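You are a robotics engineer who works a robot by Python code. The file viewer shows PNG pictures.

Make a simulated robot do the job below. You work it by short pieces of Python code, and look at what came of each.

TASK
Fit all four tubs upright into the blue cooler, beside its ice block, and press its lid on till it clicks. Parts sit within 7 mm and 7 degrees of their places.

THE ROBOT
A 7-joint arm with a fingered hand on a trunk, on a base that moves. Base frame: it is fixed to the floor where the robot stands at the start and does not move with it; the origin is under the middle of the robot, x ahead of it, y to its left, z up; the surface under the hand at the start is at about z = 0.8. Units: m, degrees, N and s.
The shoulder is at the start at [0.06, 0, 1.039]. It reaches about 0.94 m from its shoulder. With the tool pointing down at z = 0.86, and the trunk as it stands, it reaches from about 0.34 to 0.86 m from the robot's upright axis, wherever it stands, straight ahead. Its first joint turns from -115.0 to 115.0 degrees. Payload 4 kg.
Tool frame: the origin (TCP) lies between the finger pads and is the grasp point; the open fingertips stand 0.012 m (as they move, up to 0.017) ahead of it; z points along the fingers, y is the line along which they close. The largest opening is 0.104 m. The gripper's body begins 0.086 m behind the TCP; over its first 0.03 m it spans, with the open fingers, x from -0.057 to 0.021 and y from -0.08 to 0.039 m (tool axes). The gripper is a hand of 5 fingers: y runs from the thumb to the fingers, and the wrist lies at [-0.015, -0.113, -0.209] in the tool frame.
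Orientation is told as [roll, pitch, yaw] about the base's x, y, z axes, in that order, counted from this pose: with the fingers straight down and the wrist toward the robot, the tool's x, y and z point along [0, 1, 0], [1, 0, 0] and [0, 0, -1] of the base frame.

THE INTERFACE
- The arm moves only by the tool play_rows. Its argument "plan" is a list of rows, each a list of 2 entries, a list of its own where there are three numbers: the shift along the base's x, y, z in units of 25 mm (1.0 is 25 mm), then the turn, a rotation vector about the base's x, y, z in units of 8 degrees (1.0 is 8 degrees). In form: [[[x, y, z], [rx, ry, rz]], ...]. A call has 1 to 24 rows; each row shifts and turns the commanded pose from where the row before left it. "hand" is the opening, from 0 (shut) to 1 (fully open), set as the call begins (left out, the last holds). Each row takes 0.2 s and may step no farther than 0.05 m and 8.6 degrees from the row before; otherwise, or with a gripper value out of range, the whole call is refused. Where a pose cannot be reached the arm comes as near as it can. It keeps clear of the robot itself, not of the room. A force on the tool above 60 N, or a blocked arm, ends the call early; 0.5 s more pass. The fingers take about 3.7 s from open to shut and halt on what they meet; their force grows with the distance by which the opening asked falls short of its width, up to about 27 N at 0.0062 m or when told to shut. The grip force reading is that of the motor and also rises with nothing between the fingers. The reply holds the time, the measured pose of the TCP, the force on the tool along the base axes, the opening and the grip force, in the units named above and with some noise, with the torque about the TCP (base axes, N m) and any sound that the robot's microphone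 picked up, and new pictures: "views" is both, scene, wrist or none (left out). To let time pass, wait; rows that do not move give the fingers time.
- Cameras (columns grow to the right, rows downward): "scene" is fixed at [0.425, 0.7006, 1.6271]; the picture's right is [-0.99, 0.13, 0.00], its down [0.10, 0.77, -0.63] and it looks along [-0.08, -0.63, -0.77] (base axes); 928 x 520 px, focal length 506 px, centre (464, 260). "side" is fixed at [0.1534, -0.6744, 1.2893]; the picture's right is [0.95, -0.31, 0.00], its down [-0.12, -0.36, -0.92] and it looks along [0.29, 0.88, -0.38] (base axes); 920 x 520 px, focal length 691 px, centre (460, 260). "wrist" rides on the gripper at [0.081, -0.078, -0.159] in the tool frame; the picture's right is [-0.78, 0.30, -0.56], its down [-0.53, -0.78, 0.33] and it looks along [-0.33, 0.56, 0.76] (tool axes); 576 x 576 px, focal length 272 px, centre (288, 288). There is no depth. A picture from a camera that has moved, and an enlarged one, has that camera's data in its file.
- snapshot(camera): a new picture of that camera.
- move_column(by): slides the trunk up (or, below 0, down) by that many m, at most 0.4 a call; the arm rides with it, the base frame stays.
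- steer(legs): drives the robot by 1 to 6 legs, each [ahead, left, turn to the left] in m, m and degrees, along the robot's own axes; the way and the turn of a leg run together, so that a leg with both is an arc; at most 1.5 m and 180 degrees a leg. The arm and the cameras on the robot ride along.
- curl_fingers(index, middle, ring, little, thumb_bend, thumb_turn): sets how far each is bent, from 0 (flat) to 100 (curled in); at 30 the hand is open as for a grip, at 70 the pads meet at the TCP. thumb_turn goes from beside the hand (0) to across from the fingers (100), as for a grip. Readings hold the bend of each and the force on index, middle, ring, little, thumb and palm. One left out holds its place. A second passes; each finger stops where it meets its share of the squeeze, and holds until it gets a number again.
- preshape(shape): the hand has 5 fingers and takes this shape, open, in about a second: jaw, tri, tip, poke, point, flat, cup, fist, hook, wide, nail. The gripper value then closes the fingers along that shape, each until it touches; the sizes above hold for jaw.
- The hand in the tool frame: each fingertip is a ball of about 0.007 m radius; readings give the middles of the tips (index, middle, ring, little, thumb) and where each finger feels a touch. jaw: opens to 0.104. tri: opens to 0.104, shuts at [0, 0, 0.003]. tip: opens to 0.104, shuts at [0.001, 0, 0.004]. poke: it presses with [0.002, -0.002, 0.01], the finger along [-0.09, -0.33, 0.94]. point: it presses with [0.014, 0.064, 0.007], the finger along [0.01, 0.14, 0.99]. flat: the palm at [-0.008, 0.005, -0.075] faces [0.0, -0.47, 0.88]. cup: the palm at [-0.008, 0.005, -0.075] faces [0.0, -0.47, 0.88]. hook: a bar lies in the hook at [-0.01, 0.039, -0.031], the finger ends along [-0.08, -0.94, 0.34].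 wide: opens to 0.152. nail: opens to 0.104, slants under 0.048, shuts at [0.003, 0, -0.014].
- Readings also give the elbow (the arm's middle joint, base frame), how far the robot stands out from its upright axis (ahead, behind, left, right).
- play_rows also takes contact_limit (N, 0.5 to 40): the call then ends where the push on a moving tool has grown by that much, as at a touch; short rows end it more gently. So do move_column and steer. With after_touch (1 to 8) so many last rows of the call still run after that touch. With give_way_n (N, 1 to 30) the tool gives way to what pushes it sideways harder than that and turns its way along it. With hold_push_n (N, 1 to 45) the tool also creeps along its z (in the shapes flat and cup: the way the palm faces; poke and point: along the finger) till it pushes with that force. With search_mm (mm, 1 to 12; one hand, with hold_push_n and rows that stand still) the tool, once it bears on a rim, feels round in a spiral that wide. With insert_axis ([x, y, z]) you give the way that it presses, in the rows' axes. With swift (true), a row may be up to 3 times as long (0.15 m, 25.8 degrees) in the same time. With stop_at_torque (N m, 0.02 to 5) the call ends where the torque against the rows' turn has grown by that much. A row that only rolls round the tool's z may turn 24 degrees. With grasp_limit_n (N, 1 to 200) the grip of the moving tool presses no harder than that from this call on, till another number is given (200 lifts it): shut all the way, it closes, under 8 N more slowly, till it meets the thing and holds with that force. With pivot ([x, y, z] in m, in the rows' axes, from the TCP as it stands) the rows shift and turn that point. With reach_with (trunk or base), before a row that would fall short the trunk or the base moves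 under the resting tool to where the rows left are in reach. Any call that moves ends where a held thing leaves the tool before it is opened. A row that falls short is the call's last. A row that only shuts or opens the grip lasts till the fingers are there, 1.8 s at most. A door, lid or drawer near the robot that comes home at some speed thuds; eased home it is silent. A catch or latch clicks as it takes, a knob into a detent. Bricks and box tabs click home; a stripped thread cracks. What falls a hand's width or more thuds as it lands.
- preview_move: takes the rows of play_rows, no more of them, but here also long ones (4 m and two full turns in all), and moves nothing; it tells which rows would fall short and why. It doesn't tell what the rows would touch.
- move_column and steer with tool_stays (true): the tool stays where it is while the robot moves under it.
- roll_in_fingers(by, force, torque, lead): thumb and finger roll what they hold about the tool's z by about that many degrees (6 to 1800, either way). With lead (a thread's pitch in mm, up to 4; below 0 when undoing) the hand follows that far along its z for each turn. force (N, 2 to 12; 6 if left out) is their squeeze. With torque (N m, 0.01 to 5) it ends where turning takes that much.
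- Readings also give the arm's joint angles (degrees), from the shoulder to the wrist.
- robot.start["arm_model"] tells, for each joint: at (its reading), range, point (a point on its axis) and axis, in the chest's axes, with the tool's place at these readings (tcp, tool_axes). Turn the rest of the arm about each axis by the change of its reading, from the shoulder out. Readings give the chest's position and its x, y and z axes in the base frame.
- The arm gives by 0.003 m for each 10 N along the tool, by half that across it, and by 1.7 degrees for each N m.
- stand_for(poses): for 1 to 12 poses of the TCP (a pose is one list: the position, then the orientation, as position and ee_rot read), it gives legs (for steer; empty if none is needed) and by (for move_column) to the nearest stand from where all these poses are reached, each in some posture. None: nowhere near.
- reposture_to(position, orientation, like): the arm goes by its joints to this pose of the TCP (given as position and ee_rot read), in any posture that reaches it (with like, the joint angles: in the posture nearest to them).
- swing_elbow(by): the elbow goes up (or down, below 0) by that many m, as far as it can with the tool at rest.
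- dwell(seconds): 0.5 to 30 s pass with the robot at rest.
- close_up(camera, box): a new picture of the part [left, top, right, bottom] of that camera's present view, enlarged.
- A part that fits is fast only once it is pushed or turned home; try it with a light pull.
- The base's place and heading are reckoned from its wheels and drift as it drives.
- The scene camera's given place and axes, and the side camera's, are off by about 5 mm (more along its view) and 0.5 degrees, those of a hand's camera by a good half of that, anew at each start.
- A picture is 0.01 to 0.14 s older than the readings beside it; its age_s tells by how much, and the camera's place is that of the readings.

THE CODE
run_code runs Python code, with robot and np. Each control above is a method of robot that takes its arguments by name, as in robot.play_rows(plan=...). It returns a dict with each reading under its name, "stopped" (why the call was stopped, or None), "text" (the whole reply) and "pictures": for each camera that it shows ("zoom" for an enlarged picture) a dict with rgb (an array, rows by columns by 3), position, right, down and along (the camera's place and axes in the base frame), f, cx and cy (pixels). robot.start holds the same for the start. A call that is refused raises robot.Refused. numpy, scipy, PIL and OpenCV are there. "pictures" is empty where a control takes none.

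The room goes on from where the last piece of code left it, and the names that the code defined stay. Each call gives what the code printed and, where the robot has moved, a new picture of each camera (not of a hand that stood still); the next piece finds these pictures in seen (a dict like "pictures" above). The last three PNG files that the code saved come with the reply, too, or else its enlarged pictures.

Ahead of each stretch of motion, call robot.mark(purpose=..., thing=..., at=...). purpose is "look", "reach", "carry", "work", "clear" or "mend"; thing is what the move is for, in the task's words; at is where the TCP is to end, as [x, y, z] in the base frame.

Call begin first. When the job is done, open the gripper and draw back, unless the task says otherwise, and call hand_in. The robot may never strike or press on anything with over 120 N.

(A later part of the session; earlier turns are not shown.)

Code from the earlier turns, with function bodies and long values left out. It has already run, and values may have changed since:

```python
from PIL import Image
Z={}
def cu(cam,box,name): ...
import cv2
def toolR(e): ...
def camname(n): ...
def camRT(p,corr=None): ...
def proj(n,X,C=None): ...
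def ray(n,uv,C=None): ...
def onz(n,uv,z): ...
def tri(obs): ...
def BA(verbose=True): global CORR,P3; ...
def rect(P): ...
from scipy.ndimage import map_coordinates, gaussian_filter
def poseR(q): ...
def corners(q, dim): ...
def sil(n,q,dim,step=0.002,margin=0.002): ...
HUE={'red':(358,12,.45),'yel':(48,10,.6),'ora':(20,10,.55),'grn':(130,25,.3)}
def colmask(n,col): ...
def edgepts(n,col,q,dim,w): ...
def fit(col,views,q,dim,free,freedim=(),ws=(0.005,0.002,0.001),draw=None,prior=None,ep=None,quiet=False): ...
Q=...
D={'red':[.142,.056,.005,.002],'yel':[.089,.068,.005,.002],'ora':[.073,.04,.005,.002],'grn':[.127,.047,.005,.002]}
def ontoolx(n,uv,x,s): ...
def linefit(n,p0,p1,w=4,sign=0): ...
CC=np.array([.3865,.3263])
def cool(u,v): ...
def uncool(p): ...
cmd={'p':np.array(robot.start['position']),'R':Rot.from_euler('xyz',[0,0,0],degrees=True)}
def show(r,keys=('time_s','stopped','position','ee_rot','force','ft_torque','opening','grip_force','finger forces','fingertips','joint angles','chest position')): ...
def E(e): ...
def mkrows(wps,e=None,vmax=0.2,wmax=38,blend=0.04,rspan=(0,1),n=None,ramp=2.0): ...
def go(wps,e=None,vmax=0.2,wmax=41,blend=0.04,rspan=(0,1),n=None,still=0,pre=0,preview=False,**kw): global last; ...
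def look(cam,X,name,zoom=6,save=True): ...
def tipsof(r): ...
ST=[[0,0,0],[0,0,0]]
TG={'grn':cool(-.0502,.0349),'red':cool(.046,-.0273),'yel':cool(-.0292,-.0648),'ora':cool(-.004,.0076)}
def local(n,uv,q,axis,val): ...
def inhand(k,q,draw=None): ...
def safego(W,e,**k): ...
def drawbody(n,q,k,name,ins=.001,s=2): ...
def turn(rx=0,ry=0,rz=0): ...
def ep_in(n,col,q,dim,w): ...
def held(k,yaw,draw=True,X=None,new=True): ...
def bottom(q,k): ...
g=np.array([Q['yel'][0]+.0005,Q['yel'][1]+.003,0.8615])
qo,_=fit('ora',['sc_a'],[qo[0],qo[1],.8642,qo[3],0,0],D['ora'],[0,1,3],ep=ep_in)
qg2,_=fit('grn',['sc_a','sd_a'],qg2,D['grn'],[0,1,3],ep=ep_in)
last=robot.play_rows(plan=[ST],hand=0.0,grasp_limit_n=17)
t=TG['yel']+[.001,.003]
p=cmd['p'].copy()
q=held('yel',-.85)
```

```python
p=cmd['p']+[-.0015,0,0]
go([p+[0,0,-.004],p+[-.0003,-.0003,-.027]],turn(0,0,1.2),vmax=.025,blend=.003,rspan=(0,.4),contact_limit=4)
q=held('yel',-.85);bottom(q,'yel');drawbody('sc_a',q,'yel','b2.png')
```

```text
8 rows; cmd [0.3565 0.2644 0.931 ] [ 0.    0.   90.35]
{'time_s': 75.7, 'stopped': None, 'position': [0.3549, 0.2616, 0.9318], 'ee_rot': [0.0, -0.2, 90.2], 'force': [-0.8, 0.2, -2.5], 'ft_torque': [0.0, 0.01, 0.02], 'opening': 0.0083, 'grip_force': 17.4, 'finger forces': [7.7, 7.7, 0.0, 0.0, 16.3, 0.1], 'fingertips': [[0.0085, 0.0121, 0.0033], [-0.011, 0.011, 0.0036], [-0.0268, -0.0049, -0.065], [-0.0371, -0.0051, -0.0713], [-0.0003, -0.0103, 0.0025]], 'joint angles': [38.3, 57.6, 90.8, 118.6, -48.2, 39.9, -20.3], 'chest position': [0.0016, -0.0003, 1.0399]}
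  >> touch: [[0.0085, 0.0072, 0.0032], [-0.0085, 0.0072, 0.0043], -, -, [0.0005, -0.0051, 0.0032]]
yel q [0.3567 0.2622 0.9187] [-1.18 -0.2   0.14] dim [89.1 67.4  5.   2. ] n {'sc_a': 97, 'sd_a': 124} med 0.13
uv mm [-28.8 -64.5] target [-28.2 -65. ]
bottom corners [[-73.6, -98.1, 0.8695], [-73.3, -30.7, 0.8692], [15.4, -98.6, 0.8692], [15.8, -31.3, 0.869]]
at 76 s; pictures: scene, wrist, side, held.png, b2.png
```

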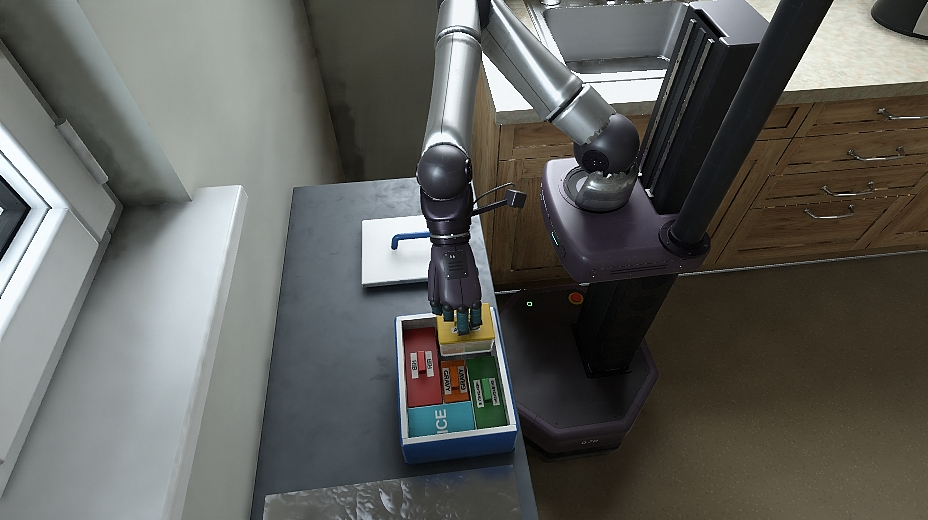

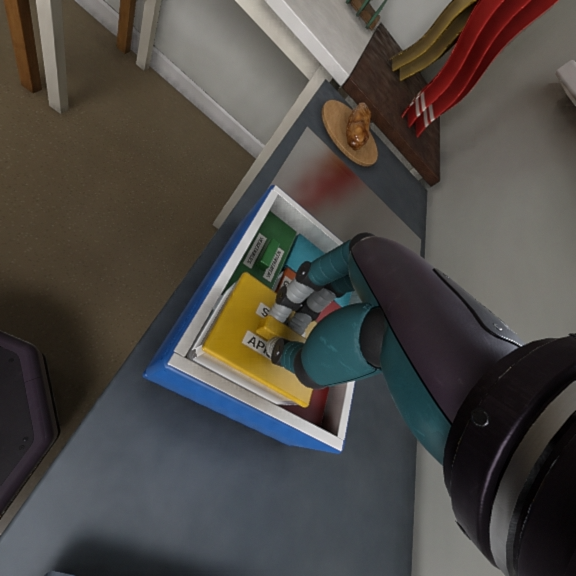

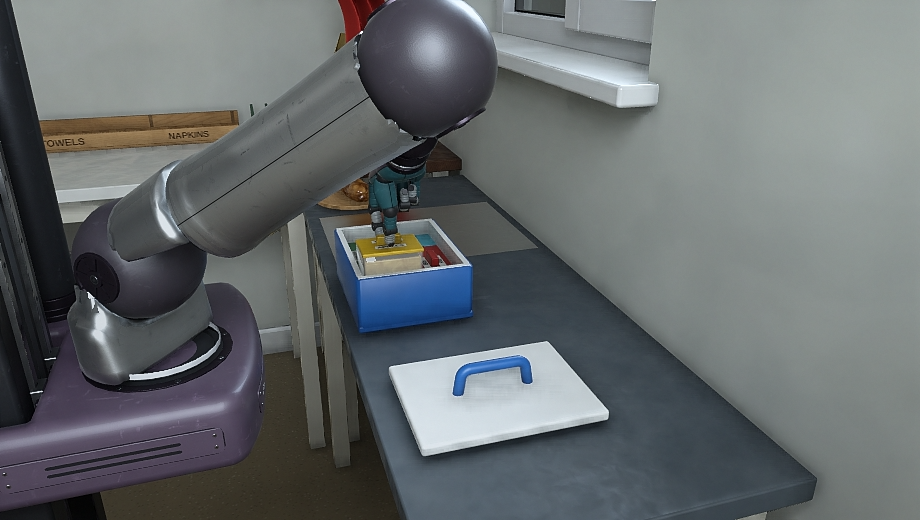

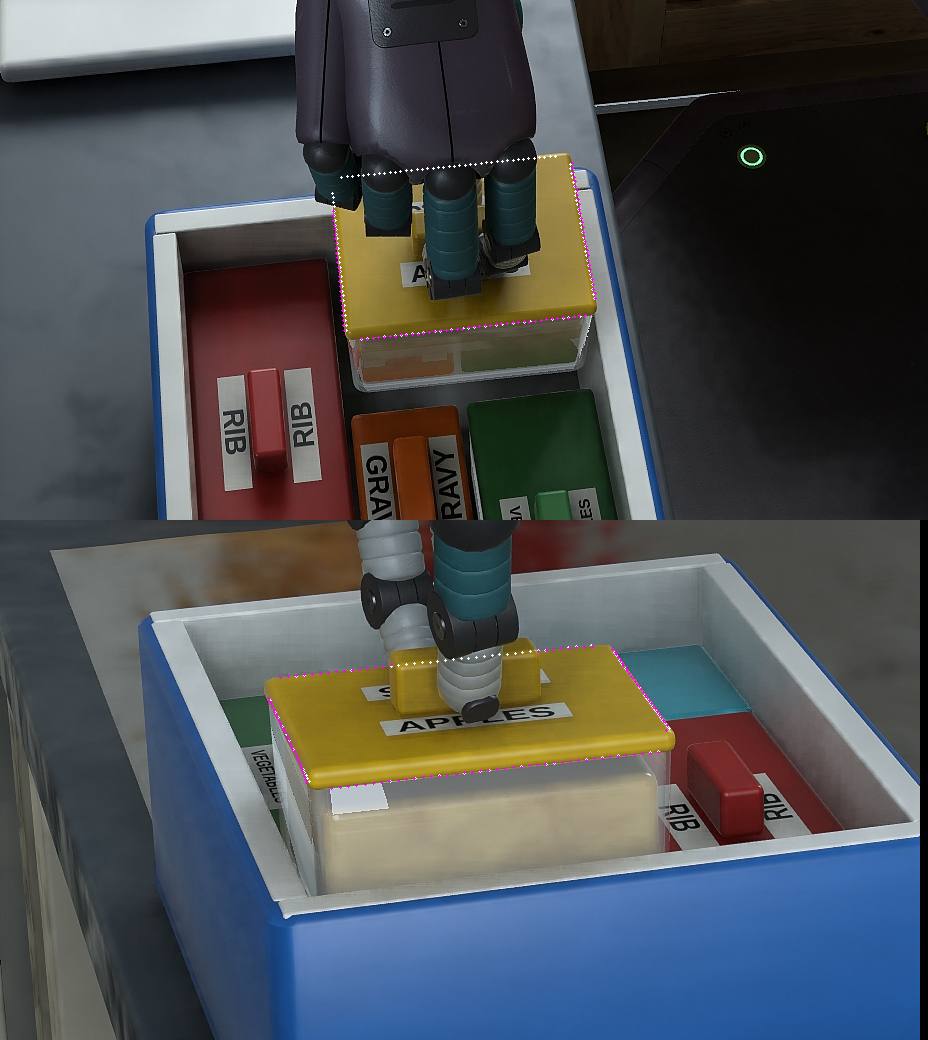

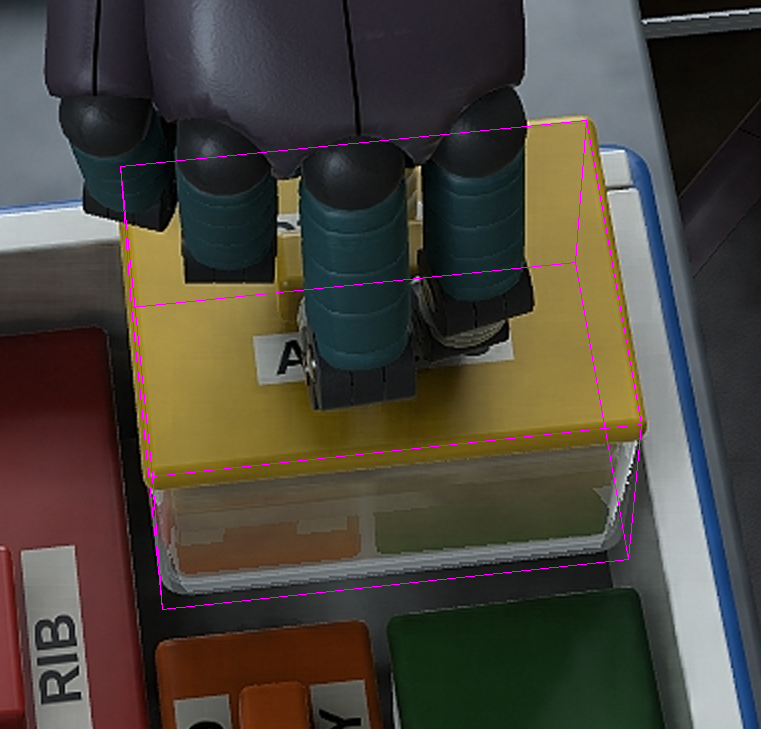

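```python
p=cmd['p']+[.0003,-.0004,0];Rk=cmd['R']
go([p+[0,0,-.003],p+[0,0,-.0548]],vmax=.025,blend=.002,contact_limit=5,still=2)
print(last.get('mean force'))
if last['stopped']: cmd['p']=np.array([p[0],p[1],last['position'][2]-.001]);cmd['R']=Rk
q=held('yel',-.85)
```

```text
15 rows; cmd [0.3568 0.264  0.8762] [ 0.    0.   90.35]
{'time_s': 78.8, 'stopped': None, 'position': [0.3567, 0.2606, 0.8778], 'ee_rot': [0.0, -0.2, 90.2], 'force': [0.8, -0.1, -1.9], 'ft_torque': [0.0, -0.01, -0.05], 'opening': 0.0082, 'grip_force': 17.3, 'finger forces': [6.9, 8.4, 0.0, 0.1, 16.0, 0.0], 'fingertips': [[0.0085, 0.0121, 0.0033], [-0.0093, 0.011, 0.0037], [-0.0268, -0.0049, -0.065], [-0.0371, -0.0051, -0.0713], [-0.0003, -0.0103, 0.0025]], 'joint angles': [34.8, 59.3, 81.1, 120.8, -53.8, 31.8, -19.9], 'chest position': [0.0016, -0.0003, 1.0399]}
  >> touch: [[0.0086, 0.0068, 0.0028], [-0.009, 0.0072, 0.0035], -, -, [0.0, -0.0046, 0.0031]]
[0.3, -0.01, -1.4]
yel q [0.3573 0.2614 0.8625] [-0.71  3.85 -0.04] dim [89.1 67.4  5.   2. ] n {'sc_a': 92, 'sd_a': 27} med 0.08
uv mm [-28.2 -65.3] target [-28.2 -65. ]
at 79 s; pictures: scene, wrist, side, held.png
```

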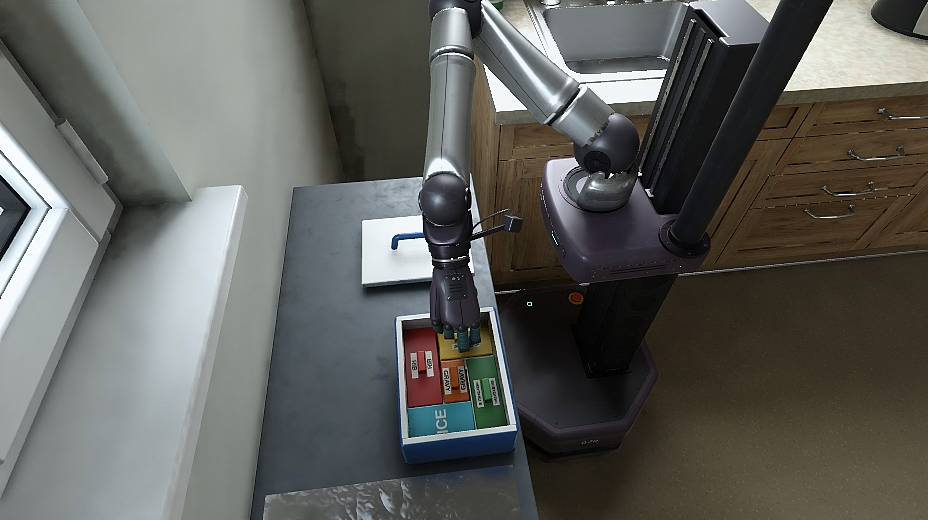

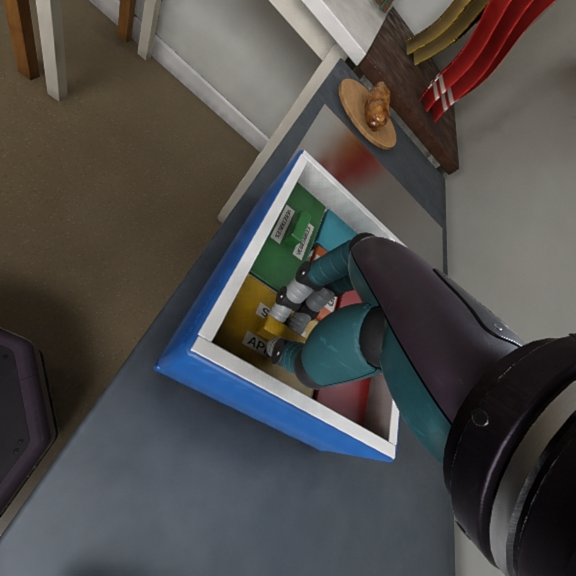

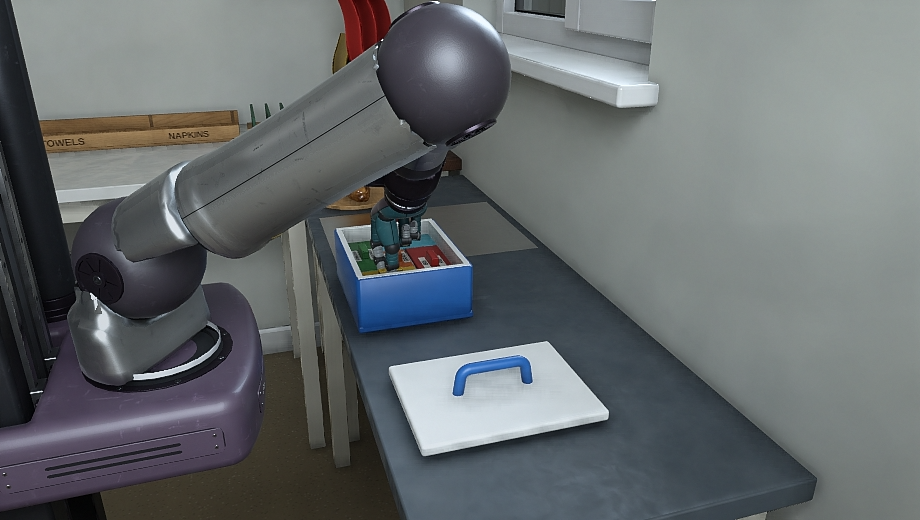

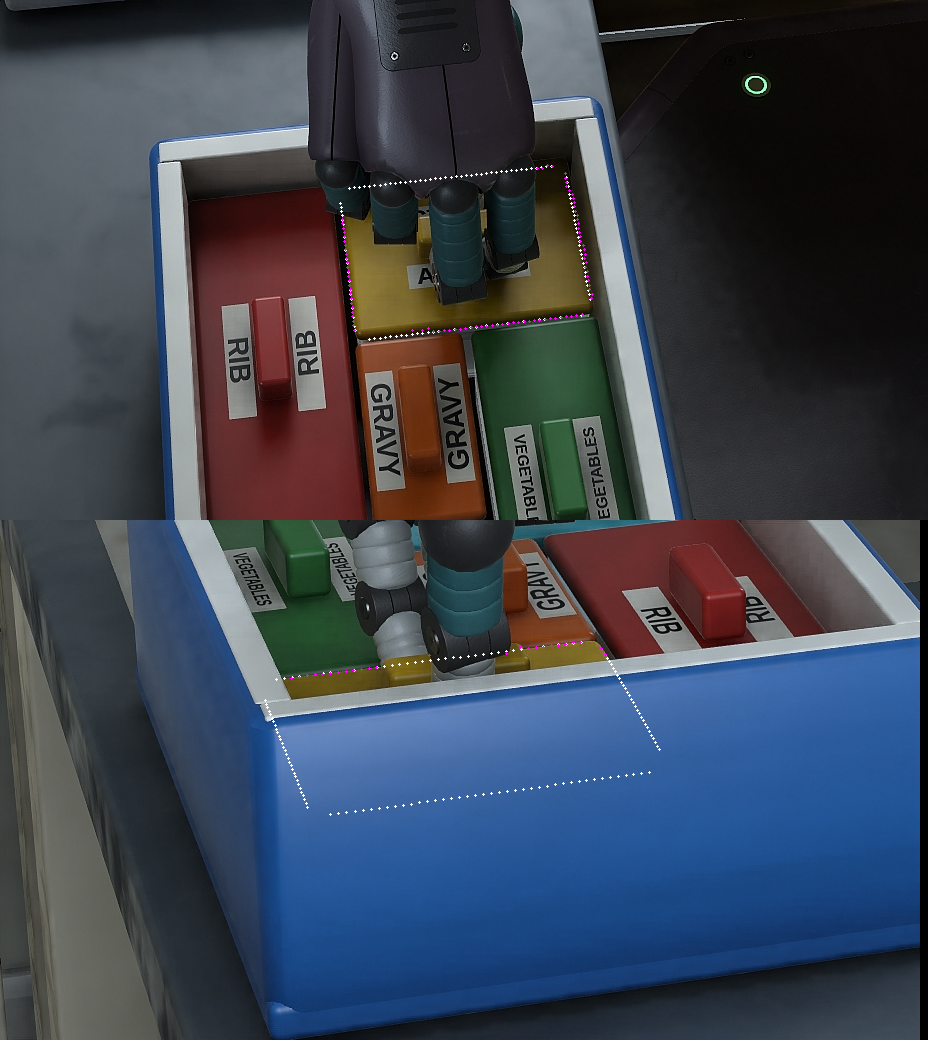

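```python
def ep_white(n,col,q,dim,w):
    im=Z[n]['rgb'].astype(np.float32).min(2); H,W=im.shape; o=[]; ts=np.arange(-w-.0005,w+.0005,0.00005)
    for a,b,sg,X,nn in sil(n,q,dim,step=.003,margin=.004):
        uv=proj(n,X+ts[:,None]*nn)-0.5
        if uv.min()<1 or uv[:,0].max()>W-2 or uv[:,1].max()>H-2: continue
        pr=np.log(map_coordinates(im,[uv[:,1],uv[:,0]],order=1)+15)
        g=-gaussian_filter(np.gradient(pr),5); j=np.argmax(g)
        if j<5 or j>len(ts)-6 or g[j]<.008: continue
        o.append((a,b,sg,uv[j]+0.5,ray(n,uv[j]+0.5)[1]))
    return o
ql,DL=fit('lid',['sc_lid2','sd_lid2','w_lid'],[.4218,-.0004,.819,-.9,0,0],[.226,.173,.013,.003],[0,1,2,3],[0,1,2],ep=ep_white,ws=(.003,.0015,.001),draw='lidfit.png')
cu('side',[380,330,620,465],'sd_lid3')
fit('lid',['sd_lid3'],ql,DL,[0,1,3],ep=ep_white,ws=(.003,.0015,.001))
fit('lid',['sd_lid2'],ql,DL,[0,1,3],ep=ep_white,ws=(.003,.0015,.001))
HUE['blu']=(215,15,.45)
for n,c in [('sc_lid2',450),('sd_lid2',440)]:
    m=np.where(colmask(n,'blu')[60:300,c]>0)[0]+60; print(n,m.min(),m.max()+1)
    Z[n]['bar']=(c,(m.min()+m.max()+1)/2); print((m.max()+1-m.min())/Z[n]['f']*((np.array([.422,0,.85])-Z[n]['position'])@Z[n]['along']))
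print(tri([(n,Z[n]['bar']) for n in ['sc_lid2','sd_lid2']]))
```

```text
lid q [ 4.220e-01 -2.000e-04  8.193e-01] [-1.05  0.    0.  ] dim [225.  175.5  12.7   3. ] n {'sc_lid2': 250, 'sd_lid2': 250, 'w_lid': 124} med 0.05
sd_lid3 (520, 920, 3) 2649.1 306.7 -267.1
lid q [ 4.221e-01 -2.000e-04  8.193e-01] [-1.04  0.    0.  ] dim [225.  175.5  12.7   3. ] n {'sd_lid3': 250} med 0.05
lid q [ 4.221e-01 -2.000e-04  8.193e-01] [-1.04  0.    0.  ] dim [225.  175.5  12.7   3. ] n {'sd_lid2': 250} med 0.05
sc_lid2 162 202
0.013779966658948829
sd_lid2 112 156
0.013915604831829678
(array([ 4.22373498e-01, -3.95063750e-04,  8.51255054e-01]), [np.float64(0.0009734293883244612), np.float64(0.0009734293883244139)])
at 79 s; pictures: lidfit.png, sd_lid3.png
```

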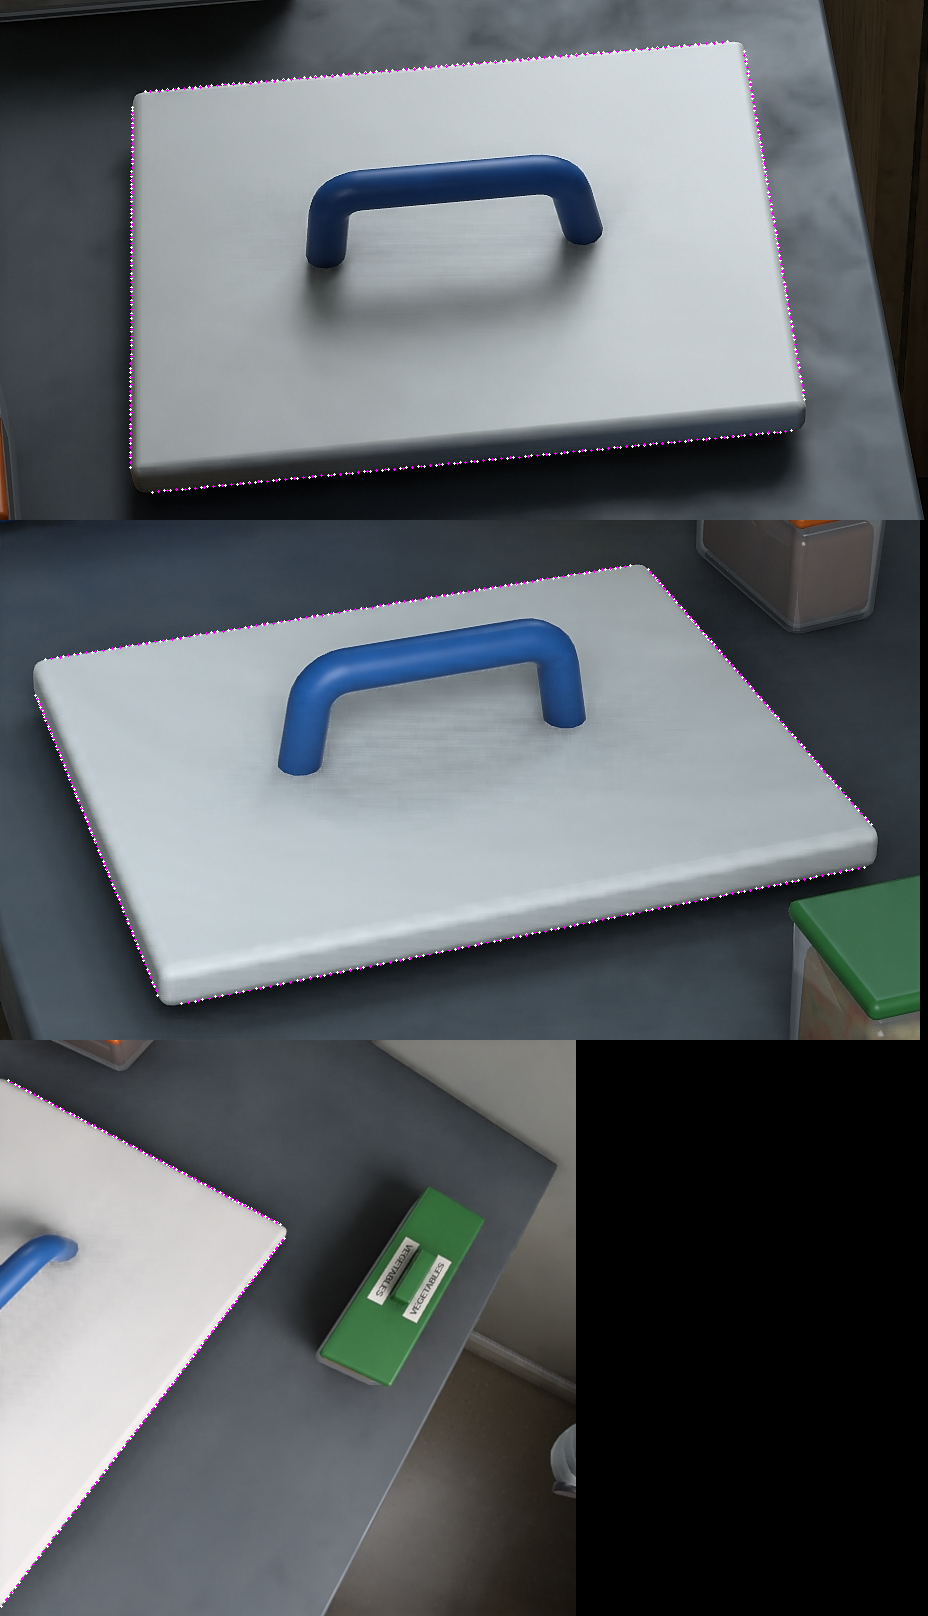

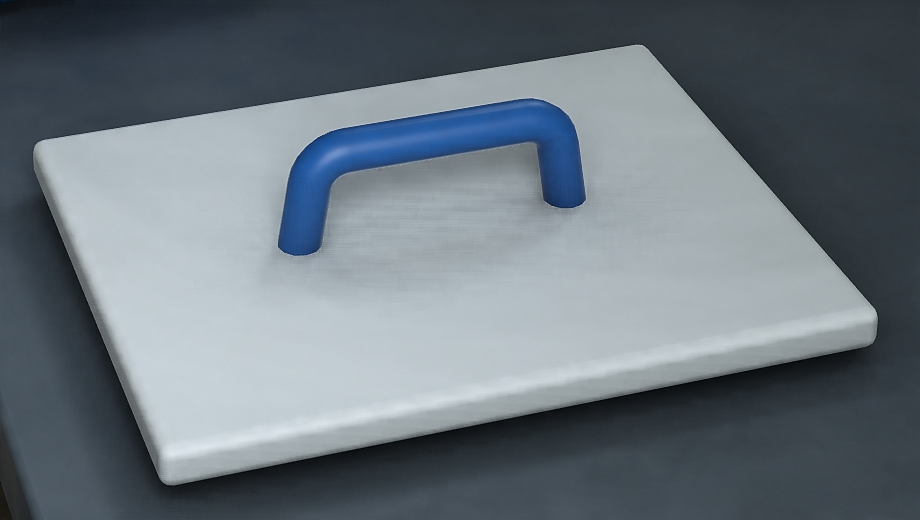

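```python
robot.mark(purpose='clear',thing='yellow tub',at=[.357,.262,.93])
go([cmd['p']+[0,.001,-.0004]],n=3,hand=0.2)
g=np.array([.4222,.0015,0.8518])
robot.mark(purpose='reach',thing='cooler lid',at=g.tolist())
p=cmd['p'].copy()
safego([[p[0],p[1]+.002,.945],[g[0],g[1],.925],g],[0,0,88.95],blend=.04,rspan=(.1,.85),hand=0.28)
look('scene',g+[0,0,.01],'sc_b',6,False);look('side',g+[0,0,.0],'sd_b',6);look('wrist',g,'w_b',3)
look('scene',[*CC,.87],'sc_a',3.2);look('side',[*CC,.87],'sd_a',6,False)
FIN={}
for k,yw in [('grn',89.8),('red',89.3),('ora',89),('yel',-.8)]:
    FIN[k],_=fit(k,['sc_a'],[*TG[k],.8642,yw,0,0],D[k],[0,1,3],ep=ep_in,ws=(.003,.002,.001));print((uncool(FIN[k])*1000).round(1))
```

```text
3 rows; cmd [0.3568 0.265  0.8758] [ 0.    0.   90.35]
{'time_s': 80.7, 'stopped': None, 'position': [0.3563, 0.2635, 0.8773], 'ee_rot': [-0.1, 0.0, 90.2], 'force': [-0.5, 0.6, 3.0], 'ft_torque': [-0.09, 0.0, 0.01], 'opening': 0.0222, 'grip_force': 0.0, 'finger forces': [0.0, 0.2, 0.0, 0.0, 3.3, 0.0], 'fingertips': [[0.0092, 0.0171, 0.0026], [-0.0081, 0.0169, 0.0043], [-0.0244, -0.0065, -0.0557], [-0.0367, -0.0081, -0.0619], [-0.0009, -0.0194, 0.0032]], 'joint angles': [34.4, 59.1, 80.9, 120.7, -53.8, 31.8, -19.7], 'chest position': [0.0014, -0.0002, 1.04]}
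  >> touch: [-, -, -, -, [0.0033, -0.022, 0.0121]]
12 rows; cmd [0.4222 0.0015 0.8518] [ 0.    0.   88.95]
{'time_s': 84.3, 'stopped': None, 'position': [0.4207, -0.0007, 0.853], 'ee_rot': [0.0, -0.3, 89.1], 'force': [0.0, -0.5, 0.2], 'ft_torque': [0.03, 0.03, -0.01], 'opening': 0.031, 'grip_force': 0.0, 'finger forces': [0.1, 0.0, 0.0, 0.0, 0.0, 0.1], 'fingertips': [[0.0085, 0.0213, 0.0033], [-0.0089, 0.0209, 0.0038], [-0.0244, -0.0065, -0.0557], [-0.0367, -0.0081, -0.0619], [0.0013, -0.0234, 0.0039]], 'joint angles': [73.3, 81.0, 87.9, 112.0, -50.5, 62.9, -60.1], 'chest position': [0.0007, -0.0002, 1.0405]}
grn q [0.3362 0.3629 0.8642] [89.8  0.   0. ] dim [128.1  48.2   5.    2. ] n {'sc_a': 135} med 0.11
[-50.9  35.8]
red q [0.4332 0.2979 0.8642] [89.25  0.    0.  ] dim [143.1  56.    5.    2. ] n {'sc_a': 180} med 0.12
[ 47.1 -27.7]
ora q [0.3835 0.3326 0.8642] [88.92  0.    0.  ] dim [73.3 40.1  5.   2. ] n {'sc_a': 96} med 0.14
[-3.1  6.3]
yel q [0.3569 0.2608 0.8642] [-1.5  0.   0. ] dim [89.1 67.4  5.   2. ] n {'sc_a': 141} med 0.32
[-28.6 -65.9]
at 84 s; pictures: scene, wrist, side, sd_b.png, w_b.png, sc_a.png
```

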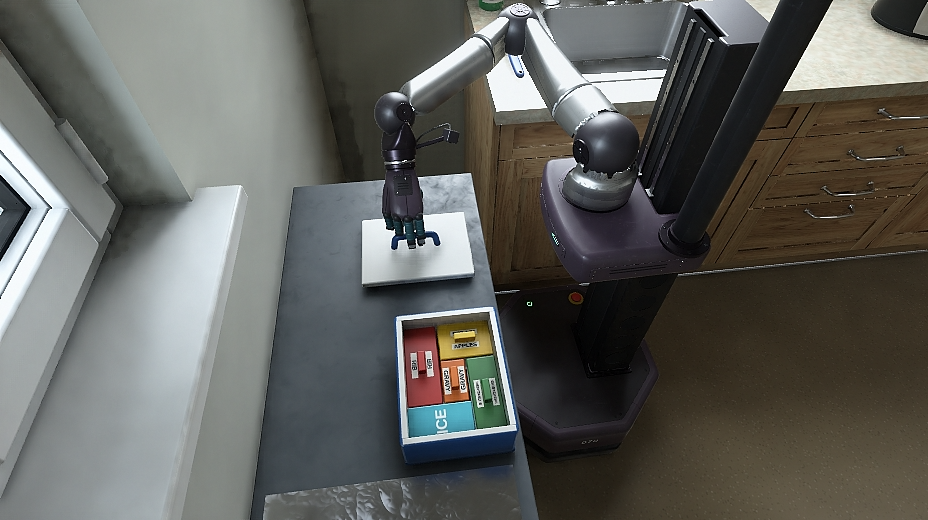

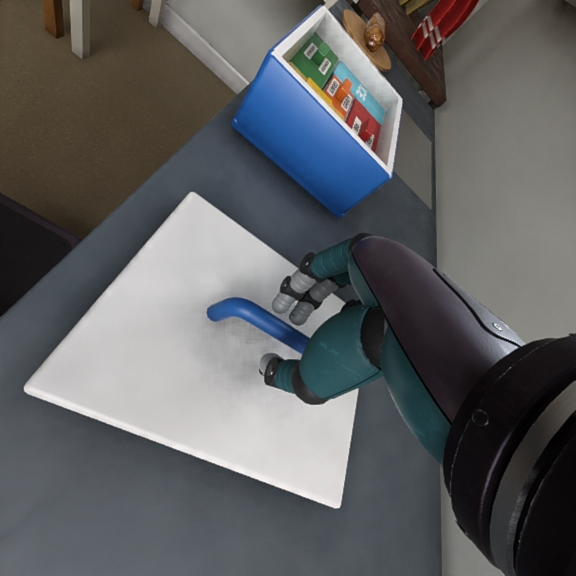

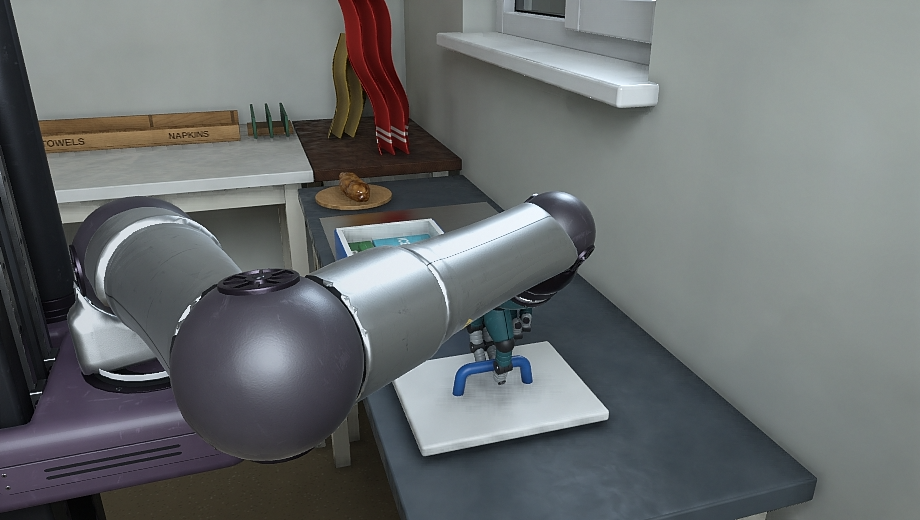

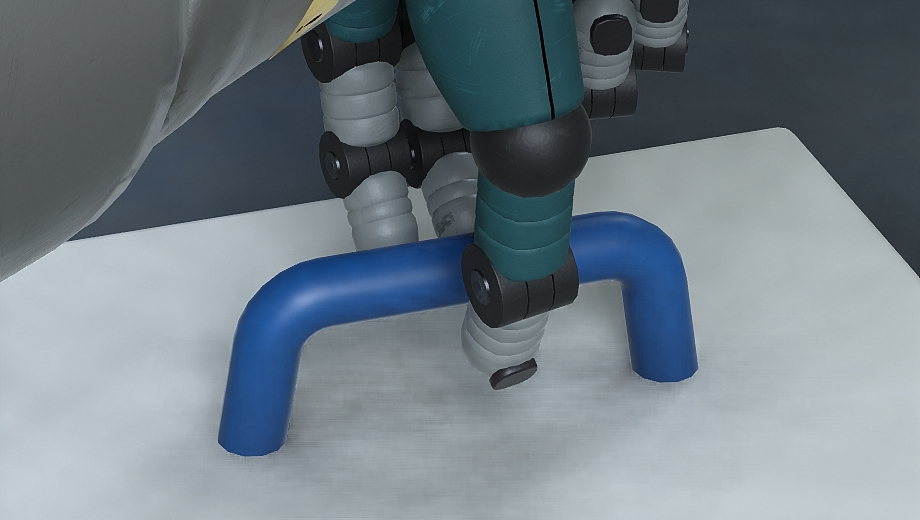

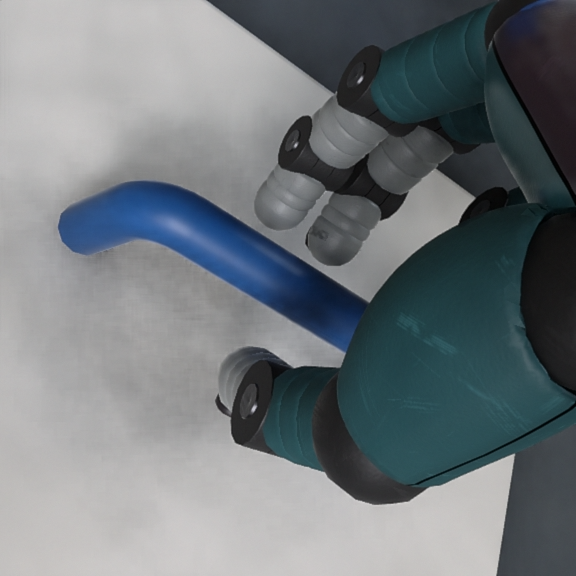

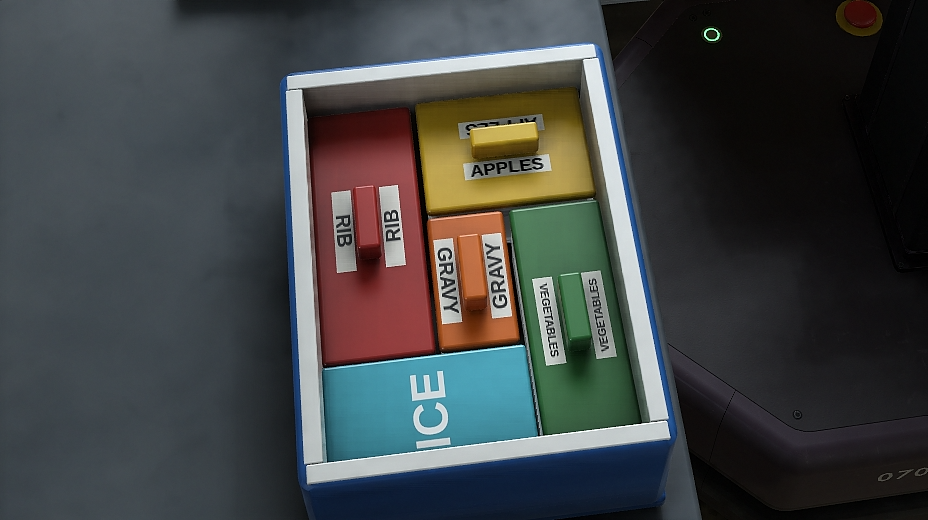

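```python
T=tipsof(last);print(T[[0,1,4]].round(4),proj('sd_b',T[[0,1,4]]).round(1),proj('w_b',T[[0,1,4]]).round(1),proj('w_b',[[.412,0,.8513],[.402,.0002,.8513]]).round(1))
for k in ['c_pm','c_mm','c_mp','c_pp']: print(k,proj('sc_a',P3[k]).round(1))
cu('scene',[372,295,527,382],'sc_c1n')
a=cv2.cvtColor(Z['sc_c1']['rgb'],cv2.COLOR_RGB2GRAY);b=cv2.cvtColor(Z['sc_c1n']['rgb'],cv2.COLOR_RGB2GRAY)
for (x,y) in [(155,145),(720,85)]:
    r=cv2.matchTemplate(b[y-40:y+40,x-40:x+40],a[y-25:y+25,x-25:x+25],cv2.TM_CCOEFF_NORMED);print(np.array(np.unravel_index(r.argmax(),r.shape))-15,r.max())
print(last['elbow'])
Image.fromarray(Z['sc_b']['rgb']).save('sc_b.png')
```

```text
[[ 0.4125  0.0207  0.8498]
 [ 0.4299  0.0201  0.8493]
 [ 0.419  -0.0241  0.849 ]] [[384.1 230.7]
 [464.3 220.7]
 [493.1 340.5]] [[276.3 204.8]
 [327.8 241.1]
 [237.3 384.2]] [[251.4 274.2]
 [216.9 253.1]]
c_pm [302.1  89.2]
c_mm [583.3  59.2]
c_mp [650.  421.6]
c_pp [322.3 463.2]
sc_c1n (520, 928, 3) 3023.3 550.7 -209.2
[0 0] 0.95738935
[0 0] 0.98048824
[0.1599, -0.3322, 1.0939]
at 84 s; pictures: sc_c1n.png, sc_b.png
```

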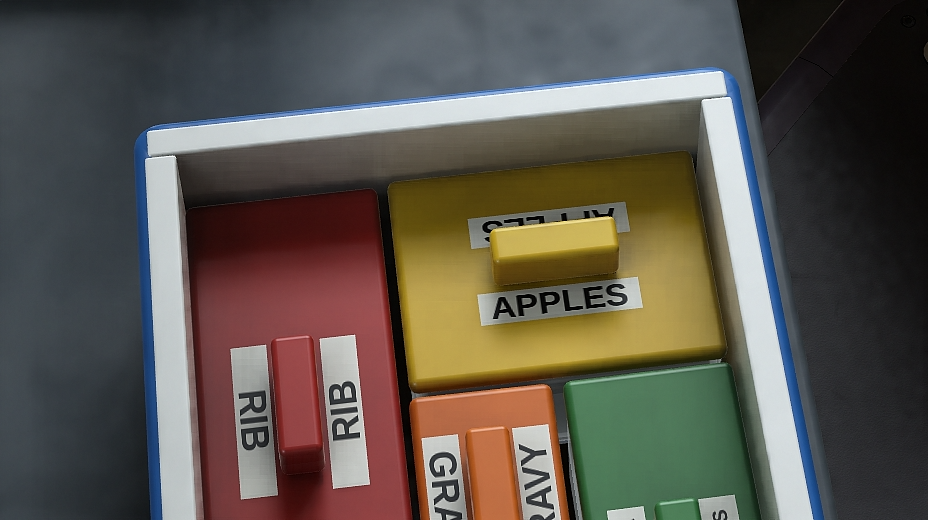

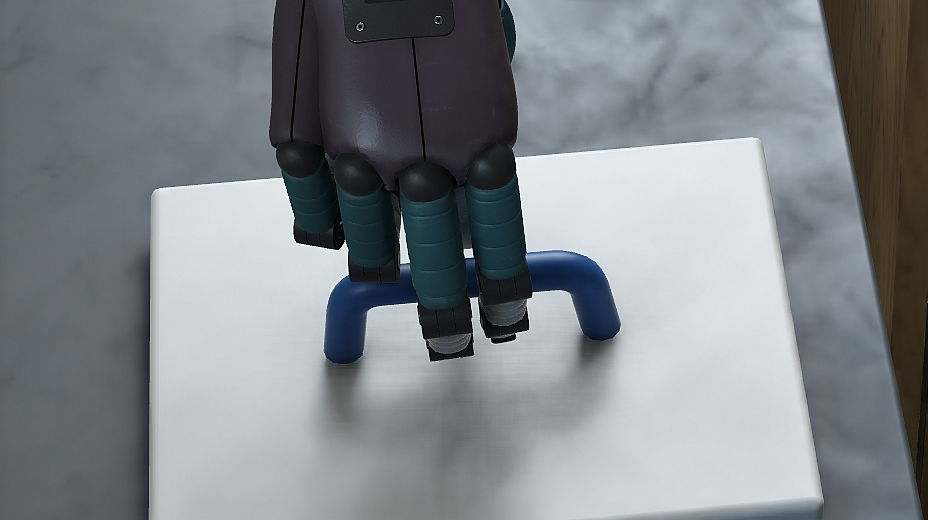

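```python
go([cmd['p']+[.0005,.001,-.0012]],n=2,still=5,hand=0.0,grasp_limit_n=22)
assert min(np.array(last['finger forces'])[[0,1,4]])>3
robot.mark(purpose='carry',thing='cooler lid',at=[*CC,0.935])
go([cmd['p']+[0,0,.014]],vmax=.04,still=2);print(last.get('mean force'))
def heldlid(yaw,tilt=(0,0),X=None,new=True,views=('sc_a','sd_a'),ws=(.007,.004)):
    X=np.array(last['position'])-[0,0,.033] if X is None else np.array(X)
    if new: look('scene',X,'sc_a',3.2,False);look('side',X-[0,0,.01],'sd_a',3.6,False)
    q,_=fit('lid',views,list(X)+[yaw,*tilt],DL,range(6),ws=ws+(.002,.001),ep=ep_white,draw='held.png');print((uncool(q)*1000).round(1))
    return q
q=heldlid(-1)
```

```text
7 rows; cmd [0.4227 0.0025 0.8506] [ 0.    0.   88.95]
{'time_s': 87.1, 'stopped': None, 'position': [0.4224, 0.0007, 0.851], 'ee_rot': [0.0, -0.3, 89.1], 'force': [0.5, -0.3, 0.5], 'ft_torque': [-0.01, -0.01, 0.01], 'opening': 0.0108, 'grip_force': 21.9, 'finger forces': [10.0, 9.9, 0.0, 0.0, 19.8, 0.0], 'fingertips': [[0.0081, 0.0122, 0.0027], [-0.0079, 0.0119, 0.003], [-0.0249, -0.0053, -0.0654], [-0.0365, -0.0058, -0.0709], [0.0, -0.0102, 0.0023]], 'joint angles': [73.0, 81.1, 87.6, 111.9, -50.7, 62.6, -60.1], 'chest position': [0.0006, -0.0002, 1.0405]}
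  >> touch: [[0.0075, 0.0081, 0.0035], [-0.0078, 0.008, 0.0024], -, -, [0.0001, -0.0059, 0.0025]]
4 rows; cmd [0.4227 0.0025 0.8646] [ 0.    0.   88.95]
{'time_s': 88.3, 'stopped': None, 'position': [0.4224, -0.0008, 0.8656], 'ee_rot': [0.0, -0.3, 89.1], 'force': [0.0, -0.3, -2.8], 'ft_torque': [0.02, 0.0, 0.01], 'opening': 0.0104, 'grip_force': 21.3, 'finger forces': [9.4, 10.6, 0.0, 0.1, 19.5, 0.0], 'fingertips': [[0.0081, 0.0122, 0.0027], [-0.0079, 0.0119, 0.003], [-0.0249, -0.0053, -0.0654], [-0.0365, -0.0058, -0.0709], [0.0, -0.0102, 0.0023]], 'joint angles': [73.2, 79.8, 89.3, 111.7, -49.1, 63.7, -59.7], 'chest position': [0.0009, -0.0002, 1.0405]}
  >> touch: [[0.0072, 0.0082, 0.0027], [-0.0086, 0.0083, 0.0032], -, -, [-0.0002, -0.0058, 0.0017]]
[-0.12, -0.19, -1.67]
lid q [ 4.231e-01 -3.000e-04  8.329e-01] [-1.7  -0.03  0.48] dim [225.  175.5  12.7   3. ] n {'sc_a': 223, 'sd_a': 229} med 0.05
[  41.4 -326. ]
at 88 s; pictures: scene, wrist, side, held.png
```

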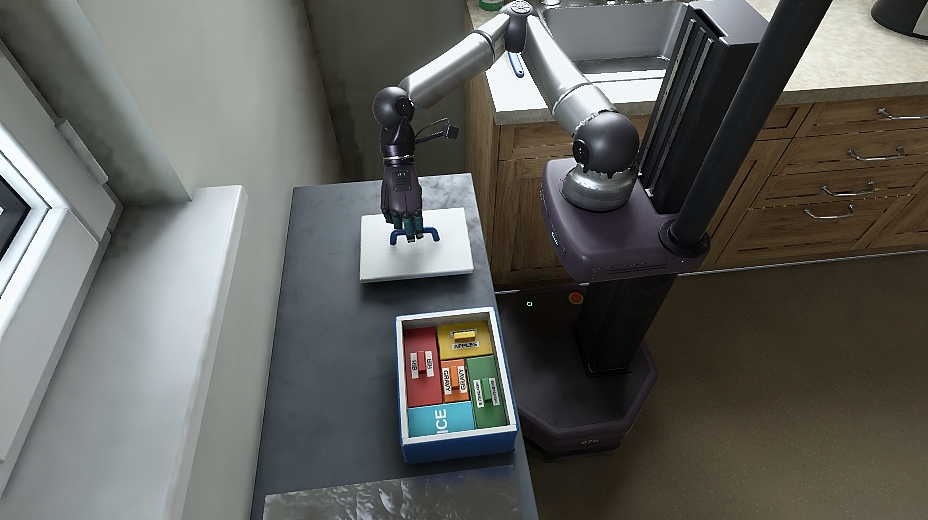

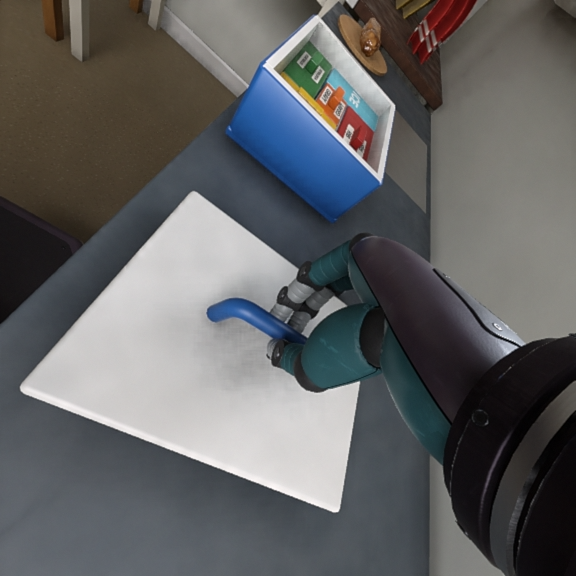

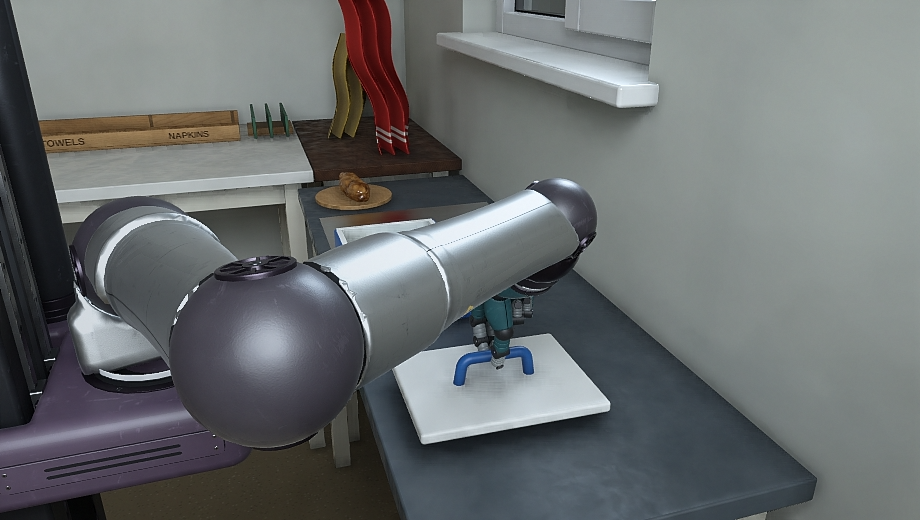

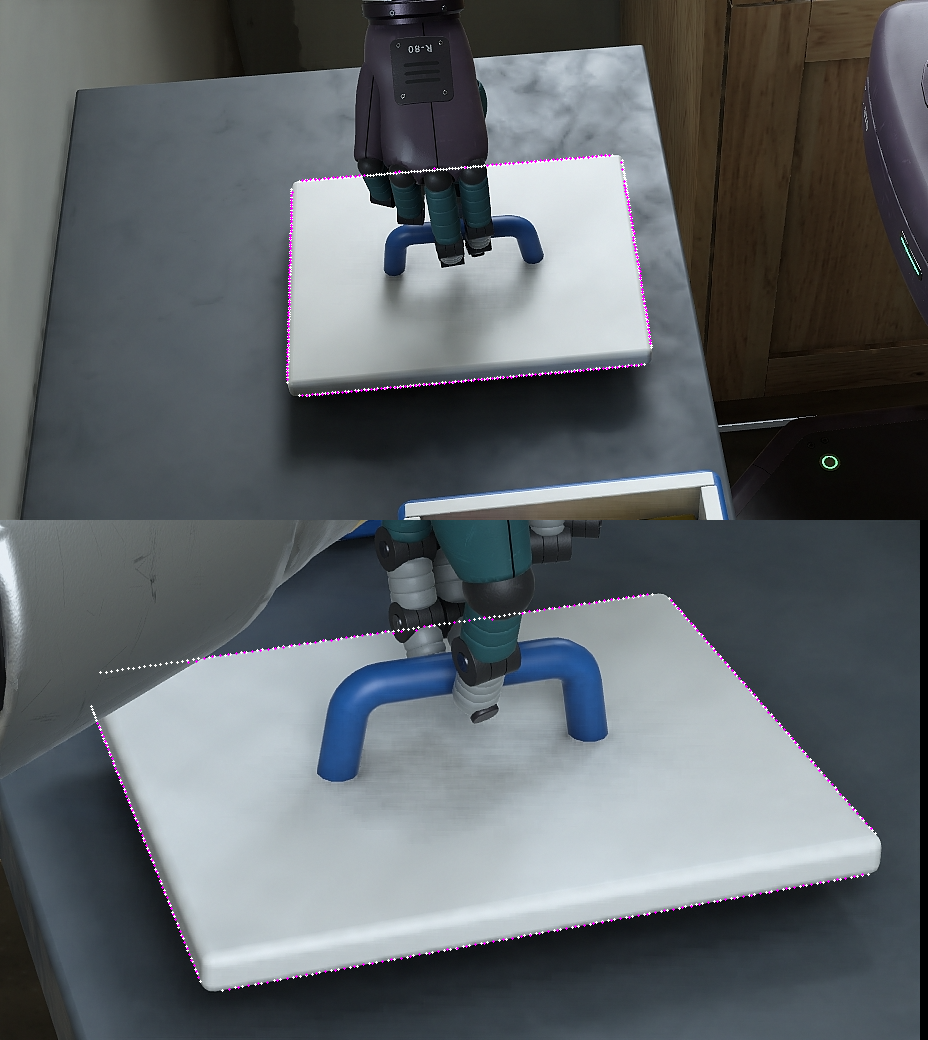

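```python
p=cmd['p'].copy();t=CC+[.0003,.003]
safego([[p[0],p[1],.968],[t[0],t[1],.975],[t[0],t[1],.949]],[0,0,-.5],blend=.06,vmax=.12,rspan=(.08,.9))
q=heldlid(89.1)
```

```text
20 rows; cmd [0.3868 0.3293 0.949 ] [ 0.   0.  -0.5]
{'time_s': 93.8, 'stopped': None, 'position': [0.3859, 0.3281, 0.9499], 'ee_rot': [-0.3, -0.1, -0.4], 'force': [0.6, -0.2, -1.5], 'ft_torque': [0.03, 0.01, -0.01], 'opening': 0.0104, 'grip_force': 22.0, 'finger forces': [8.5, 11.7, 0.0, 0.1, 19.9, 0.0], 'fingertips': [[0.0094, 0.0123, 0.0034], [-0.0079, 0.0119, 0.003], [-0.0249, -0.0053, -0.0654], [-0.0365, -0.0058, -0.0709], [0.0, -0.0102, 0.0023]], 'joint angles': [-10.4, 26.2, 55.8, 111.3, -70.9, 57.3, 104.3], 'chest position': [0.0005, 0.002, 1.04]}
  >> touch: [[0.009, 0.0074, 0.0031], [-0.008, 0.0081, 0.002], -, -, [0.0, -0.0059, 0.0019]]
lid q [0.3861 0.3298 0.9156] [89.07  0.91 -0.41] dim [225.  175.5  12.7   3. ] n {'sc_a': 194, 'sd_a': 198} med 0.15
[-0.4  3.5]
at 94 s; pictures: scene, wrist, side, held.png
```

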